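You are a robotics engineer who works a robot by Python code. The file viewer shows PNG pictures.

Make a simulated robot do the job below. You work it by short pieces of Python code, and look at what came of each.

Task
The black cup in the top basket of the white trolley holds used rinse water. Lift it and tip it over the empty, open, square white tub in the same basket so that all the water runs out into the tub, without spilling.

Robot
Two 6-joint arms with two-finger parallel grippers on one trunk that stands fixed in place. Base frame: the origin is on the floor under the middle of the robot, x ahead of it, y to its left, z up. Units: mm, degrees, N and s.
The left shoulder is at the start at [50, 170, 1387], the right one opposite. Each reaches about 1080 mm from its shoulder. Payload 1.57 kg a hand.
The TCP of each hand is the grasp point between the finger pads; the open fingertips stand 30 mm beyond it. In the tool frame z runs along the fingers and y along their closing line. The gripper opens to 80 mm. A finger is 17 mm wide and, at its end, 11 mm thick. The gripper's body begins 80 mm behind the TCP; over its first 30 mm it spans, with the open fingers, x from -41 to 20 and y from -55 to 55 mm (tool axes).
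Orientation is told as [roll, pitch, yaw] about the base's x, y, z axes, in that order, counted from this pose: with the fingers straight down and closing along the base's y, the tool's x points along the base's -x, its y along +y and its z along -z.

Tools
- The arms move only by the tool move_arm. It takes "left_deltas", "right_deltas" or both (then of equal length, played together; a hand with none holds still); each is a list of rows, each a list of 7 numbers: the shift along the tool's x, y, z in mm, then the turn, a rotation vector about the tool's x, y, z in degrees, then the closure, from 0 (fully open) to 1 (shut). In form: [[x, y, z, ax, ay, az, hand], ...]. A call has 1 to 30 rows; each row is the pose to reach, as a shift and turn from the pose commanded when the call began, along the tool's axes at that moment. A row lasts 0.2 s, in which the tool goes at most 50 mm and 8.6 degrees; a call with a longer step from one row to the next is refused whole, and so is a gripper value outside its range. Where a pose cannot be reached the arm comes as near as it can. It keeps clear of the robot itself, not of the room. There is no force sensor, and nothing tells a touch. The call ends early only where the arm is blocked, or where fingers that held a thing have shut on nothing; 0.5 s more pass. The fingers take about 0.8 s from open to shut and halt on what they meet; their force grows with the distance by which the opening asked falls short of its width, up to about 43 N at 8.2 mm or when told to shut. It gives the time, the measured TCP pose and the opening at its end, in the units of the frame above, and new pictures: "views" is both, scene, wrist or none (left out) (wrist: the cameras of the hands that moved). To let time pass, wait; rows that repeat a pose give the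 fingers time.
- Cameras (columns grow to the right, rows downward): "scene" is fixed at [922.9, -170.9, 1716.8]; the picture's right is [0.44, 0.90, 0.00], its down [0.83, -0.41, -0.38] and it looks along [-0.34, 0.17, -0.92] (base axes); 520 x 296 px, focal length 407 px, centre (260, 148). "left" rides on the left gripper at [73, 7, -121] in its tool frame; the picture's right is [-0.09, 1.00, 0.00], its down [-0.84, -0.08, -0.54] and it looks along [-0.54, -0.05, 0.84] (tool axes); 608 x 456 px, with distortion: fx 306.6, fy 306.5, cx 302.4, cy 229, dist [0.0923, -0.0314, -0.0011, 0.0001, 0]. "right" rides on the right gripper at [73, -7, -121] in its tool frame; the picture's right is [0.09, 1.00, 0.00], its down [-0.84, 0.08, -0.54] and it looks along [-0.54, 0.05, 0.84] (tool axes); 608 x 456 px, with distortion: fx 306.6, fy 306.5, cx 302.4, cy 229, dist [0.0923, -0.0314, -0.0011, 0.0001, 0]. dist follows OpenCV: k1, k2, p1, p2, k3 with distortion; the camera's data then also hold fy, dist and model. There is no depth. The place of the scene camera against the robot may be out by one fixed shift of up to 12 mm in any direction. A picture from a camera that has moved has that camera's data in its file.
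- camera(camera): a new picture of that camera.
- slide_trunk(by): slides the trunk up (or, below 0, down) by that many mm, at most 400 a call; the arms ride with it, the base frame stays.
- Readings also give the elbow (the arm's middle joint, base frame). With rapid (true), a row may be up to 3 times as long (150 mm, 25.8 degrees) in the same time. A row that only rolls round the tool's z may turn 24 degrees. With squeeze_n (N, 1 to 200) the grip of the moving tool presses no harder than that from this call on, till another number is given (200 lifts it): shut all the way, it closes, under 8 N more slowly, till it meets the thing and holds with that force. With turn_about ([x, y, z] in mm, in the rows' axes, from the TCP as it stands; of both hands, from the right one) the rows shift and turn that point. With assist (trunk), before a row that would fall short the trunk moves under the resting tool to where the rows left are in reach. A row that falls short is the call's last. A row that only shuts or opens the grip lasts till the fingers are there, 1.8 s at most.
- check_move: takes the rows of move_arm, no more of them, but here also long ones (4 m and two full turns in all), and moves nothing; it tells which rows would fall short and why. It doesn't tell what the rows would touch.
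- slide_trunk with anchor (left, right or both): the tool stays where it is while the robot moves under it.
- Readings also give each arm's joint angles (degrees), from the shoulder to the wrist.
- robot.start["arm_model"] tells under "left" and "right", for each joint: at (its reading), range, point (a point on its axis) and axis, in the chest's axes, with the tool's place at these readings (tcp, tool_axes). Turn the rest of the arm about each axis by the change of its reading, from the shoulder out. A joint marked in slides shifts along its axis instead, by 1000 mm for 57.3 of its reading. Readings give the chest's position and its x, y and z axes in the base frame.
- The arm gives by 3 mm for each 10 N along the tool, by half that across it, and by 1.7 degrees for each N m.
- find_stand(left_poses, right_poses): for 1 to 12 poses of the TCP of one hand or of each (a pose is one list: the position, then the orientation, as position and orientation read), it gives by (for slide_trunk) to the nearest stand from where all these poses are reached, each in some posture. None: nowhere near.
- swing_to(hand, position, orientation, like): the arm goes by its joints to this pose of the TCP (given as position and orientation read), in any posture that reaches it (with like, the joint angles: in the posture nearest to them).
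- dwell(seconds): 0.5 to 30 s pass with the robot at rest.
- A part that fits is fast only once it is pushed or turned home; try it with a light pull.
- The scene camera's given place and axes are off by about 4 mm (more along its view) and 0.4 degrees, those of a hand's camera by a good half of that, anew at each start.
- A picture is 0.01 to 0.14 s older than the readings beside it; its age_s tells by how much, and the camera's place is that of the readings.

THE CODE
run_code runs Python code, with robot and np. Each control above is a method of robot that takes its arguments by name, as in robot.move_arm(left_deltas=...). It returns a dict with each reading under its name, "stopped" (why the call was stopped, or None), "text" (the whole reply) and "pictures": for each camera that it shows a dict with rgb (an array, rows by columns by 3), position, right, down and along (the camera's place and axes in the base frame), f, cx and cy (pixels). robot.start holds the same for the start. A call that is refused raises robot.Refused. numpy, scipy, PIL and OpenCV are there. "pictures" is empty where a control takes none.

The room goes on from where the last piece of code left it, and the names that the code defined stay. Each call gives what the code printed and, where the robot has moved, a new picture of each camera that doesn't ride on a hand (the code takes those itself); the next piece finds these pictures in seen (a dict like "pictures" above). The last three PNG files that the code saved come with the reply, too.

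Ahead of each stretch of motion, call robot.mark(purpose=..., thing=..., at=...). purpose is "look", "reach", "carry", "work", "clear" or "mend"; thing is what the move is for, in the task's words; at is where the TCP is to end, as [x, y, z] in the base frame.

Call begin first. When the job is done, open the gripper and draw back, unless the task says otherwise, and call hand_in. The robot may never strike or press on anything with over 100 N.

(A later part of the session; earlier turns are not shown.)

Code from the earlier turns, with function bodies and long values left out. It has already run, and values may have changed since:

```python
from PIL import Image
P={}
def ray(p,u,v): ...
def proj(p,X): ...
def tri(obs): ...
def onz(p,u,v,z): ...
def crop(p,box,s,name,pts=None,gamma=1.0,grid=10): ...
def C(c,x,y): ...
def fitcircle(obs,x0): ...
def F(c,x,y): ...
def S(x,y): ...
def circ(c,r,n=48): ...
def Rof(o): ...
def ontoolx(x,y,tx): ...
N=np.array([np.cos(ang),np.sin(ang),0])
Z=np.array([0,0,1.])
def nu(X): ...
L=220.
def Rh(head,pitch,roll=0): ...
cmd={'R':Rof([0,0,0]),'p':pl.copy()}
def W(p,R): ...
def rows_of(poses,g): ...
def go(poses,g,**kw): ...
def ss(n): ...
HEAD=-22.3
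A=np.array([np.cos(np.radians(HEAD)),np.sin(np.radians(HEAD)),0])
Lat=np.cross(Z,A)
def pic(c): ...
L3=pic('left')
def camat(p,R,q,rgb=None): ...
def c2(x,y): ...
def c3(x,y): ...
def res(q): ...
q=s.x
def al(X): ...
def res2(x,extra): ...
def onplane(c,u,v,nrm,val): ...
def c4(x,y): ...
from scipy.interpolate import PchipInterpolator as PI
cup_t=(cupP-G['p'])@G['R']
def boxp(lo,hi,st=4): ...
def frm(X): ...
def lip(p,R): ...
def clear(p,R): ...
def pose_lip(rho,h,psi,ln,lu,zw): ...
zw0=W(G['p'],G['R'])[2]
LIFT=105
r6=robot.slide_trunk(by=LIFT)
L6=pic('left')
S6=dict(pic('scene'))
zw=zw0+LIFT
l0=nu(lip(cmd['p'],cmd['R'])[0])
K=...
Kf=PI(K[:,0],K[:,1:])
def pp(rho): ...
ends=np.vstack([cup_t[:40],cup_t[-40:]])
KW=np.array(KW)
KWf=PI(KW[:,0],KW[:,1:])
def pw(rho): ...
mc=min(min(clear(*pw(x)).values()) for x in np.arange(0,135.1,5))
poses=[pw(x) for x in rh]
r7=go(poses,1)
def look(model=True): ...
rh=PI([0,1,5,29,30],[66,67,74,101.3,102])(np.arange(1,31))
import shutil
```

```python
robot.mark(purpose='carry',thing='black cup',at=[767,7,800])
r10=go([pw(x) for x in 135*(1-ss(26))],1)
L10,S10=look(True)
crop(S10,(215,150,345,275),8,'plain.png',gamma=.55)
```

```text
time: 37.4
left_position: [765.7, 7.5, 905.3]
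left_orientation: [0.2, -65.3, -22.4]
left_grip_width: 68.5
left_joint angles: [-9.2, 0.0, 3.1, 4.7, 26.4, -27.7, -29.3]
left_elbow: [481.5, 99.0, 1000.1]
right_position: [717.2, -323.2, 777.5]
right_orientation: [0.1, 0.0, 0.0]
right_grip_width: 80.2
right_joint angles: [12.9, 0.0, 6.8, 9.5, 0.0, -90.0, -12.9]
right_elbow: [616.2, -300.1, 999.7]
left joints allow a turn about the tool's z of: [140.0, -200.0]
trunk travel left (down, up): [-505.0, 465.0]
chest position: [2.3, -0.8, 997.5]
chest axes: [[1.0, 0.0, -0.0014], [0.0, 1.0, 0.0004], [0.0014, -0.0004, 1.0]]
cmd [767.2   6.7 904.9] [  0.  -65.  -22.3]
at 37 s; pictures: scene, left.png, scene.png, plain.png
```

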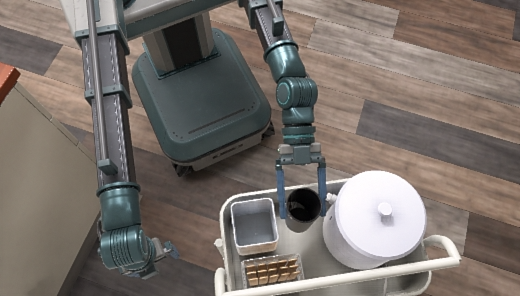

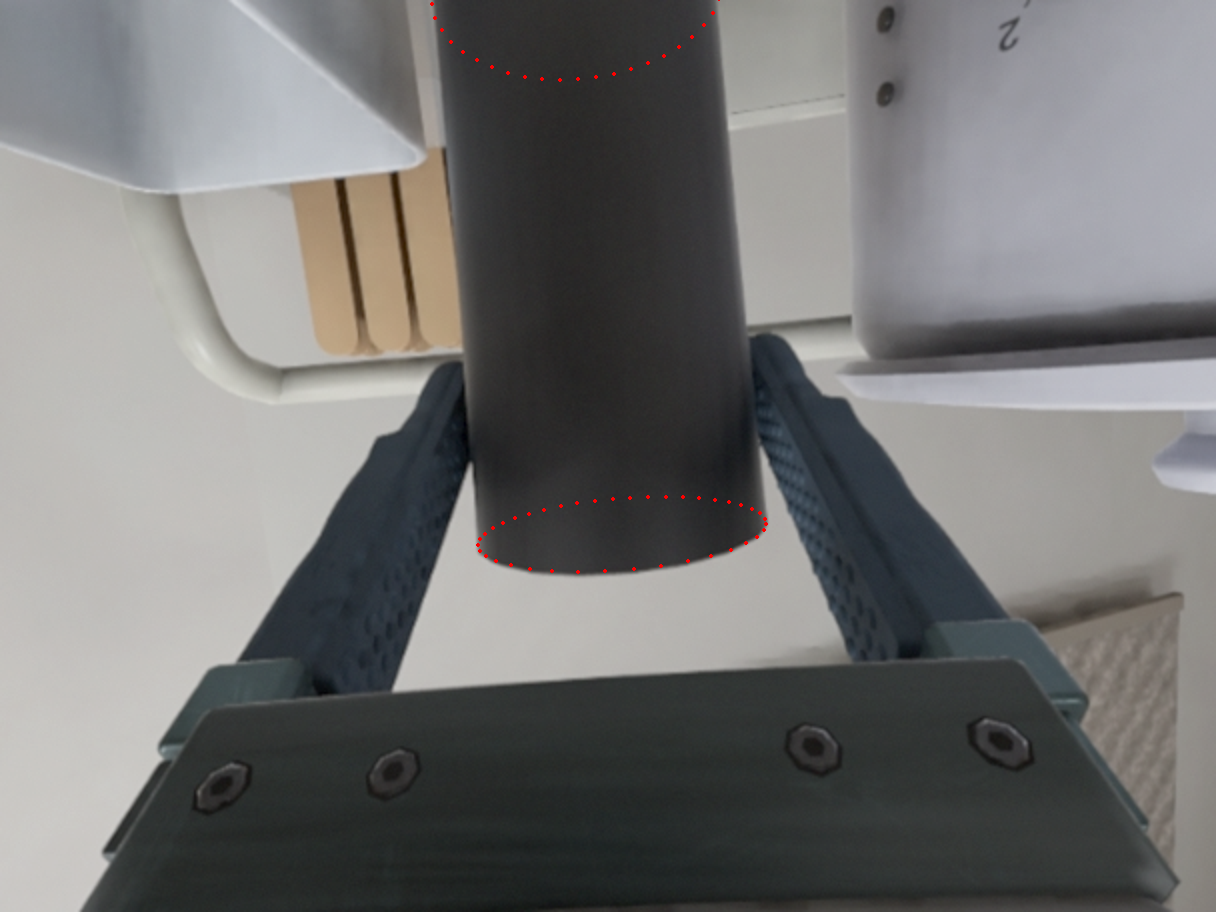

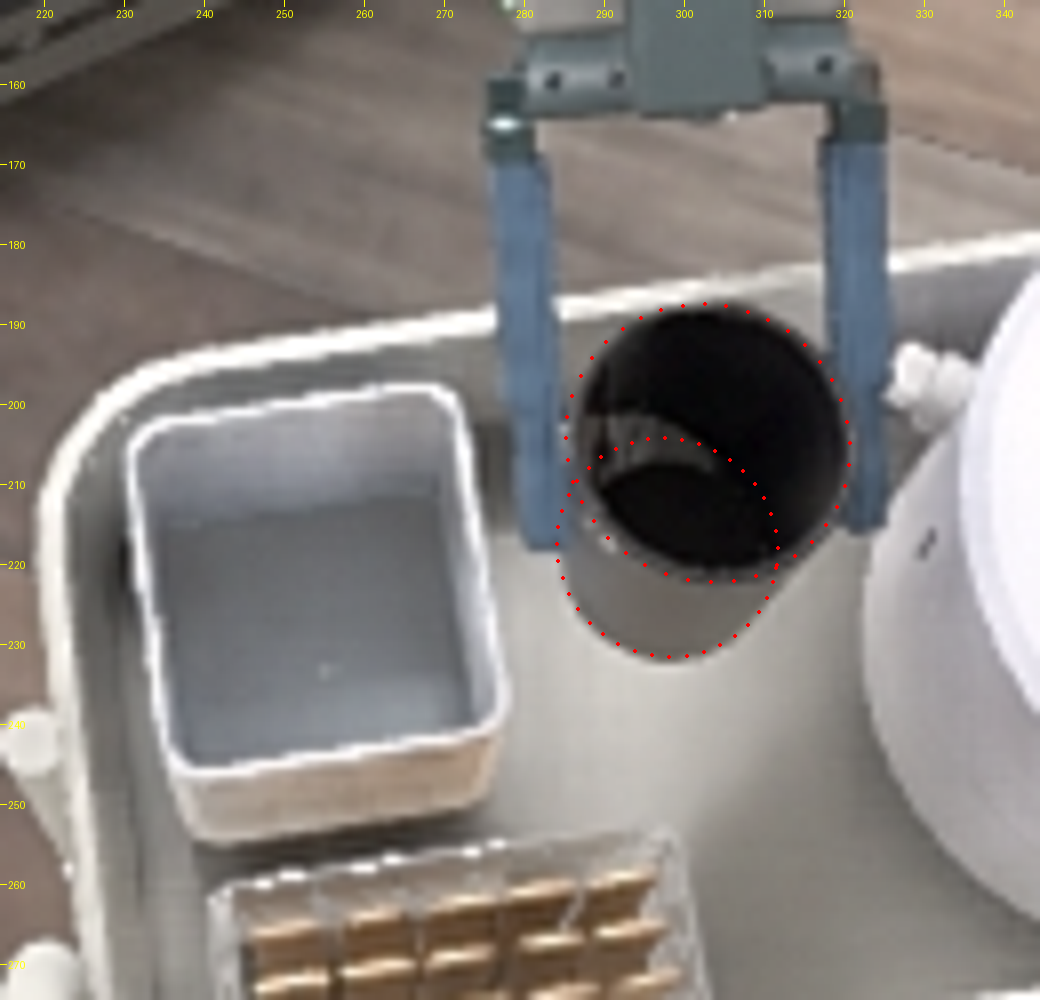

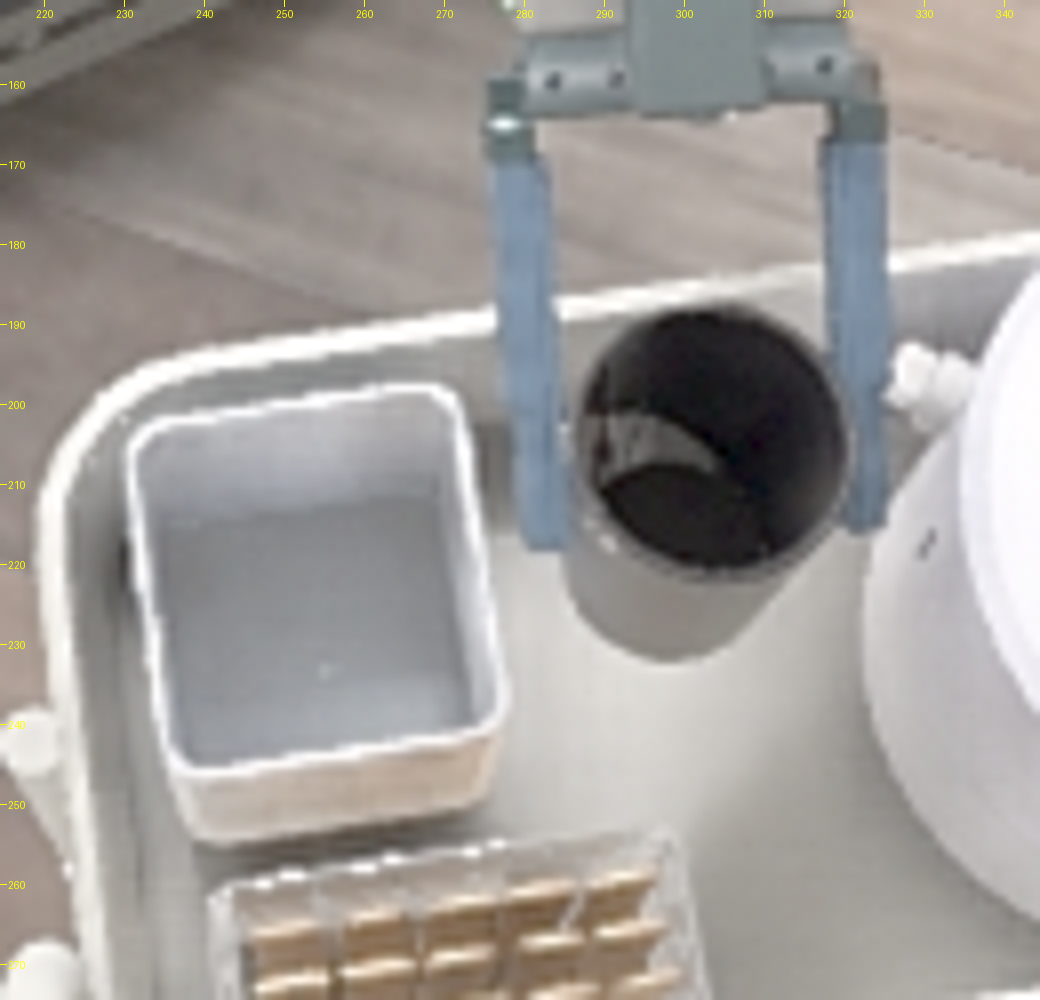

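```python
r11=robot.slide_trunk(by=-LIFT);print(r11['text']);cmd['p'][2]-=LIFT
L11,S11=look(True)
```

```text
time: 38.9
left_position: [766.2, 8.0, 800.4]
left_orientation: [0.1, -65.3, -22.6]
left_grip_width: 68.5
left_joint angles: [-9.2, 0.0, 3.1, 4.7, 26.4, -27.7, -29.3]
left_elbow: [480.8, 102.2, 893.7]
right_position: [717.4, -324.2, 671.9]
right_orientation: [0.1, 0.0, 0.0]
right_grip_width: 80.2
right_joint angles: [12.9, 0.0, 6.8, 9.5, 0.0, -90.0, -12.9]
right_elbow: [619.3, -301.3, 894.7]
trunk travel left (down, up): [-400.0, 570.0]
chest position: [1.1, -0.0, 892.2]
chest axes: [[1.0, 0.0, -0.0014], [0.0, 1.0, 0.0005], [0.0014, -0.0005, 1.0]]
at 39 s; pictures: scene, left.png, scene.png
```

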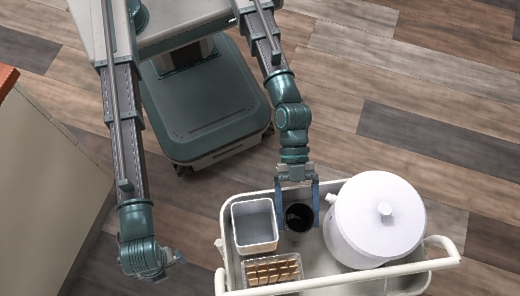

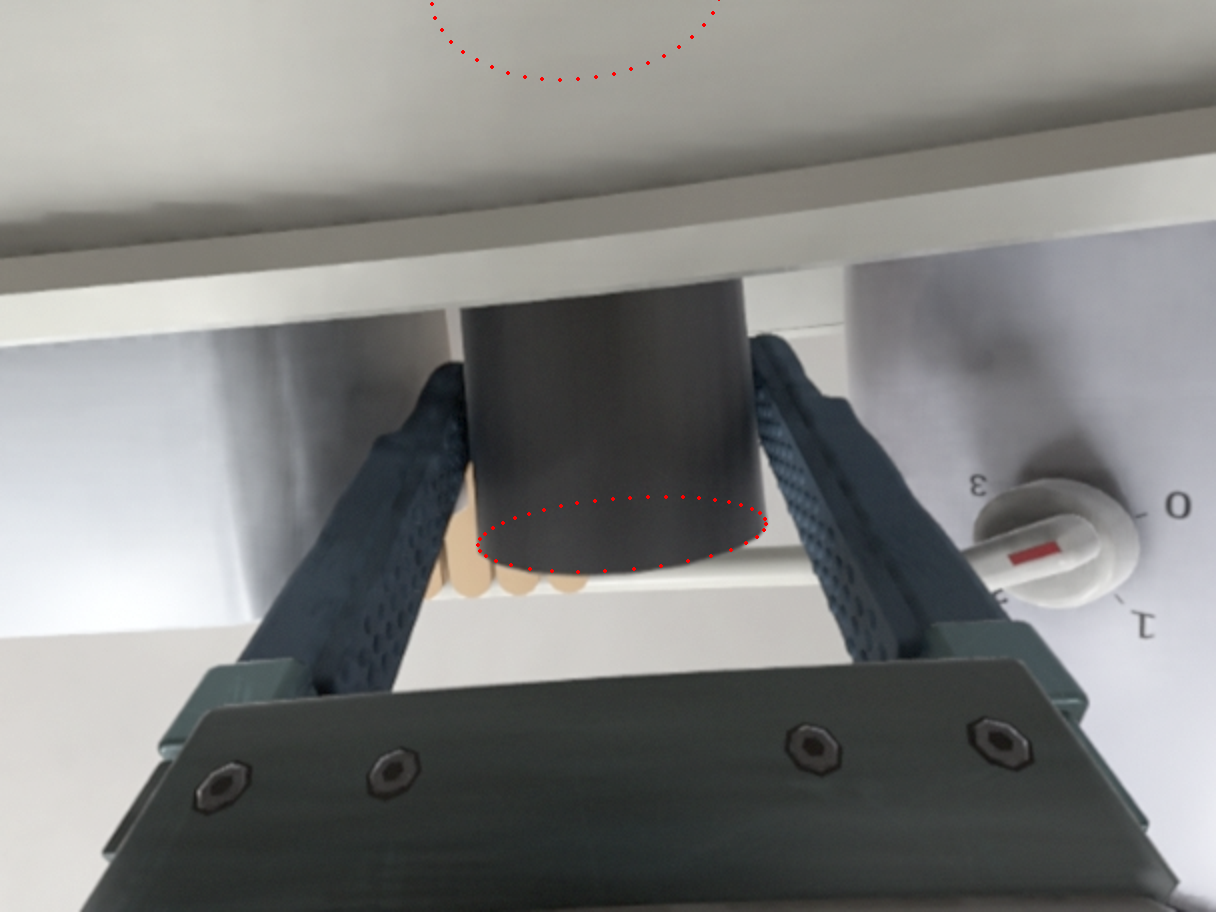

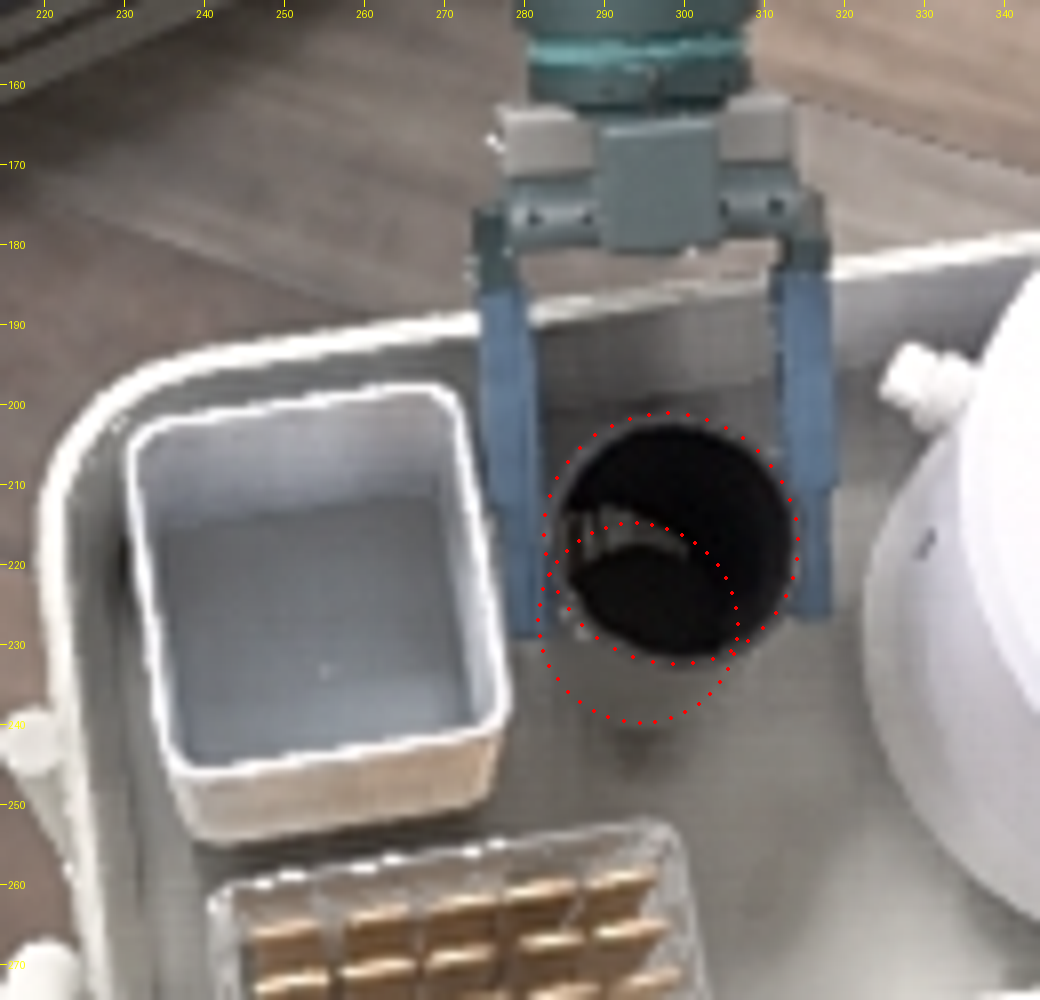

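```python
W0=W(cmd['p'],cmd['R']);W1=W0-105*A
robot.mark(purpose='clear',thing='black cup',at=[float(x) for x in (W1+L*Rh(HEAD,20)[:,2]+150*Z).round()])
r=go([(cmd['p'],cmd['R'])],0.055)
assert r['left_grip_width']>74
poses=[]
for s in ss(8):
    R=Rh(HEAD,25-5*s);w=W0+(W1-W0)*s+Lat*1.0;poses.append((w+L*R[:,2],R))
r=go(poses,[.055]*6+[0,0])
L12=pic('left')
r=robot.slide_trunk(by=150);print(r['text'])
L13,S13=look(False)
Image.fromarray(np.hstack([L3['rgb'],L12['rgb']])).save('left.png')
```

```text
time: 39.7
left_position: [765.9, 8.2, 800.4]
left_orientation: [0.2, -65.0, -22.5]
left_grip_width: 75.5
left_joint angles: [-9.2, 0.0, 3.1, 4.8, 26.1, -28.0, -29.1]
left_elbow: [480.6, 97.5, 892.9]
right_position: [718.2, -323.6, 672.7]
right_orientation: [0.1, 0.0, 0.0]
right_grip_width: 80.2
right_joint angles: [12.9, 0.0, 6.8, 9.5, 0.0, -90.0, -12.9]
right_elbow: [616.2, -300.2, 894.9]
left joints allow a turn about the tool's z of: [140.0, -200.0]
trunk travel left (down, up): [-400.0, 570.0]
chest position: [0.8, 0.2, 894.3]
chest axes: [[1.0, 0.0, -0.0014], [0.0, 1.0, 0.0004], [0.0014, -0.0004, 1.0]]
cmd [767.2   6.7 799.9] [  0.  -65.  -22.3]
time: 41.8
left_position: [675.3, 45.8, 819.1]
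left_orientation: [0.6, -70.0, -22.9]
left_grip_width: 79.5
left_joint angles: [-6.0, 0.0, 0.2, 1.8, 37.6, -25.5, -40.7]
left_elbow: [384.1, 134.3, 895.4]
right_position: [718.3, -323.6, 672.8]
right_orientation: [0.1, 0.0, 0.0]
right_grip_width: 80.2
right_joint angles: [12.9, 0.0, 6.8, 9.5, 0.0, -90.0, -12.9]
right_elbow: [616.2, -300.2, 894.9]
left joints allow a turn about the tool's z of: [130.0, -210.0]
trunk travel left (down, up): [-400.0, 570.0]
chest position: [0.7, 0.2, 894.3]
chest axes: [[1.0, 0.0, -0.0013], [0.0, 1.0, 0.0003], [0.0013, -0.0003, 1.0]]
cmd [677.2  44.7 817.7] [ -0.  -70.  -22.3]
time: 44.1
left_position: [676.7, 45.5, 967.3]
left_orientation: [0.5, -70.0, -22.9]
left_grip_width: 79.5
left_joint angles: [-6.0, 0.0, 0.2, 1.8, 37.7, -25.5, -40.8]
left_elbow: [381.5, 136.0, 1044.5]
right_position: [717.0, -322.7, 822.0]
right_orientation: [0.1, 0.0, 0.0]
right_grip_width: 80.2
right_joint angles: [12.9, 0.0, 6.8, 9.5, 0.0, -90.1, -12.9]
right_elbow: [619.5, -299.5, 1040.8]
trunk travel left (down, up): [-550.0, 420.0]
chest position: [1.3, -1.4, 1044.2]
chest axes: [[1.0, 0.0, -0.0013], [0.0, 1.0, 0.0003], [0.0013, -0.0003, 1.0]]
at 44 s; pictures: scene, scene.png, left.png
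```

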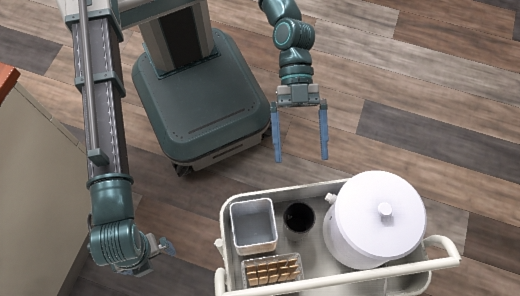

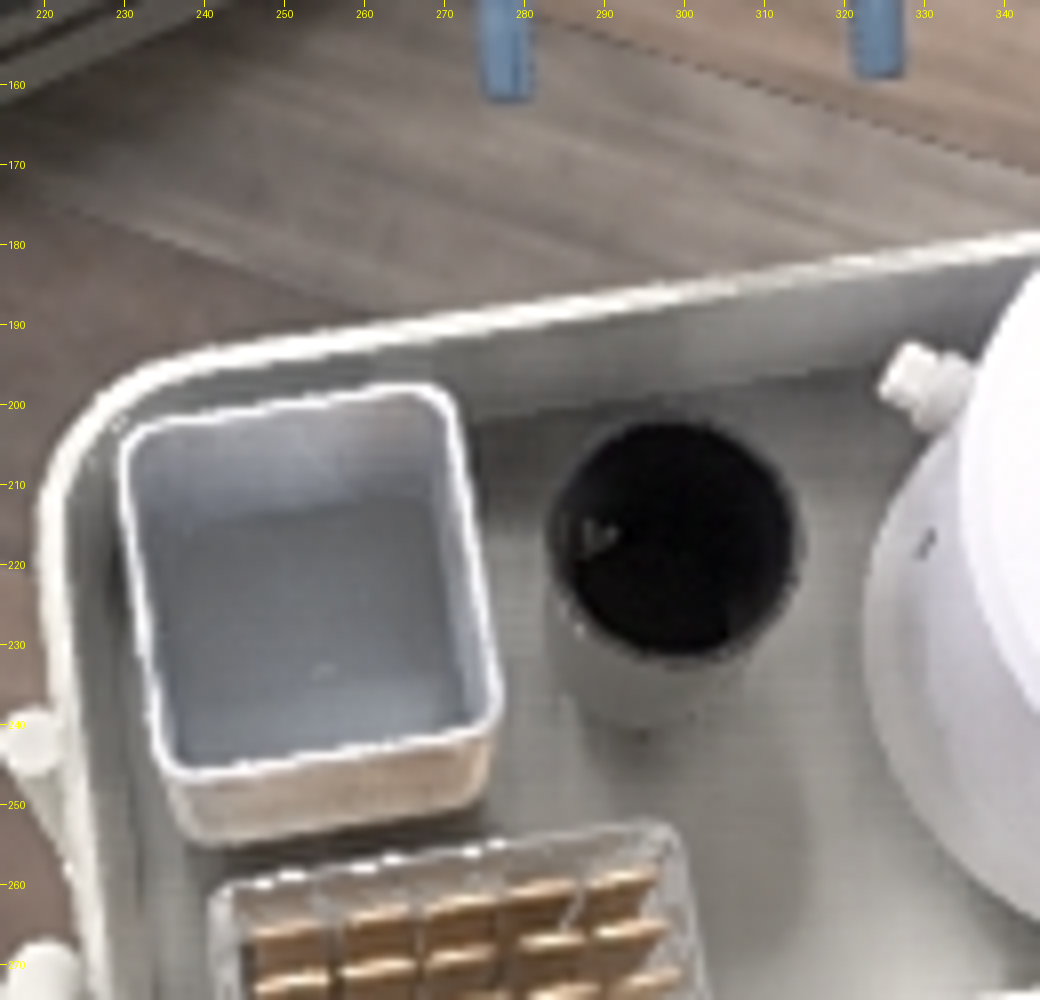

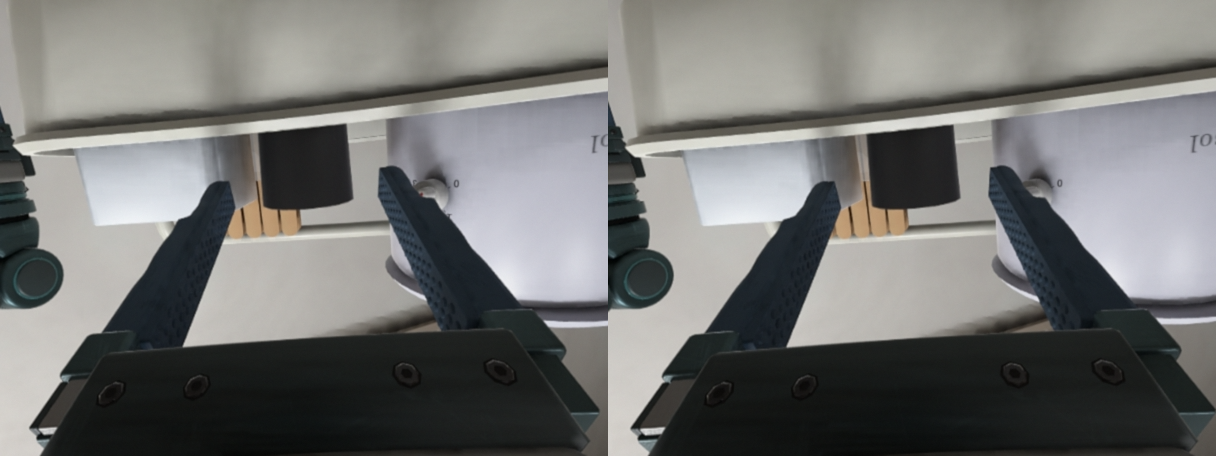

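Request:
hand_in()

```text
Handed in.
```

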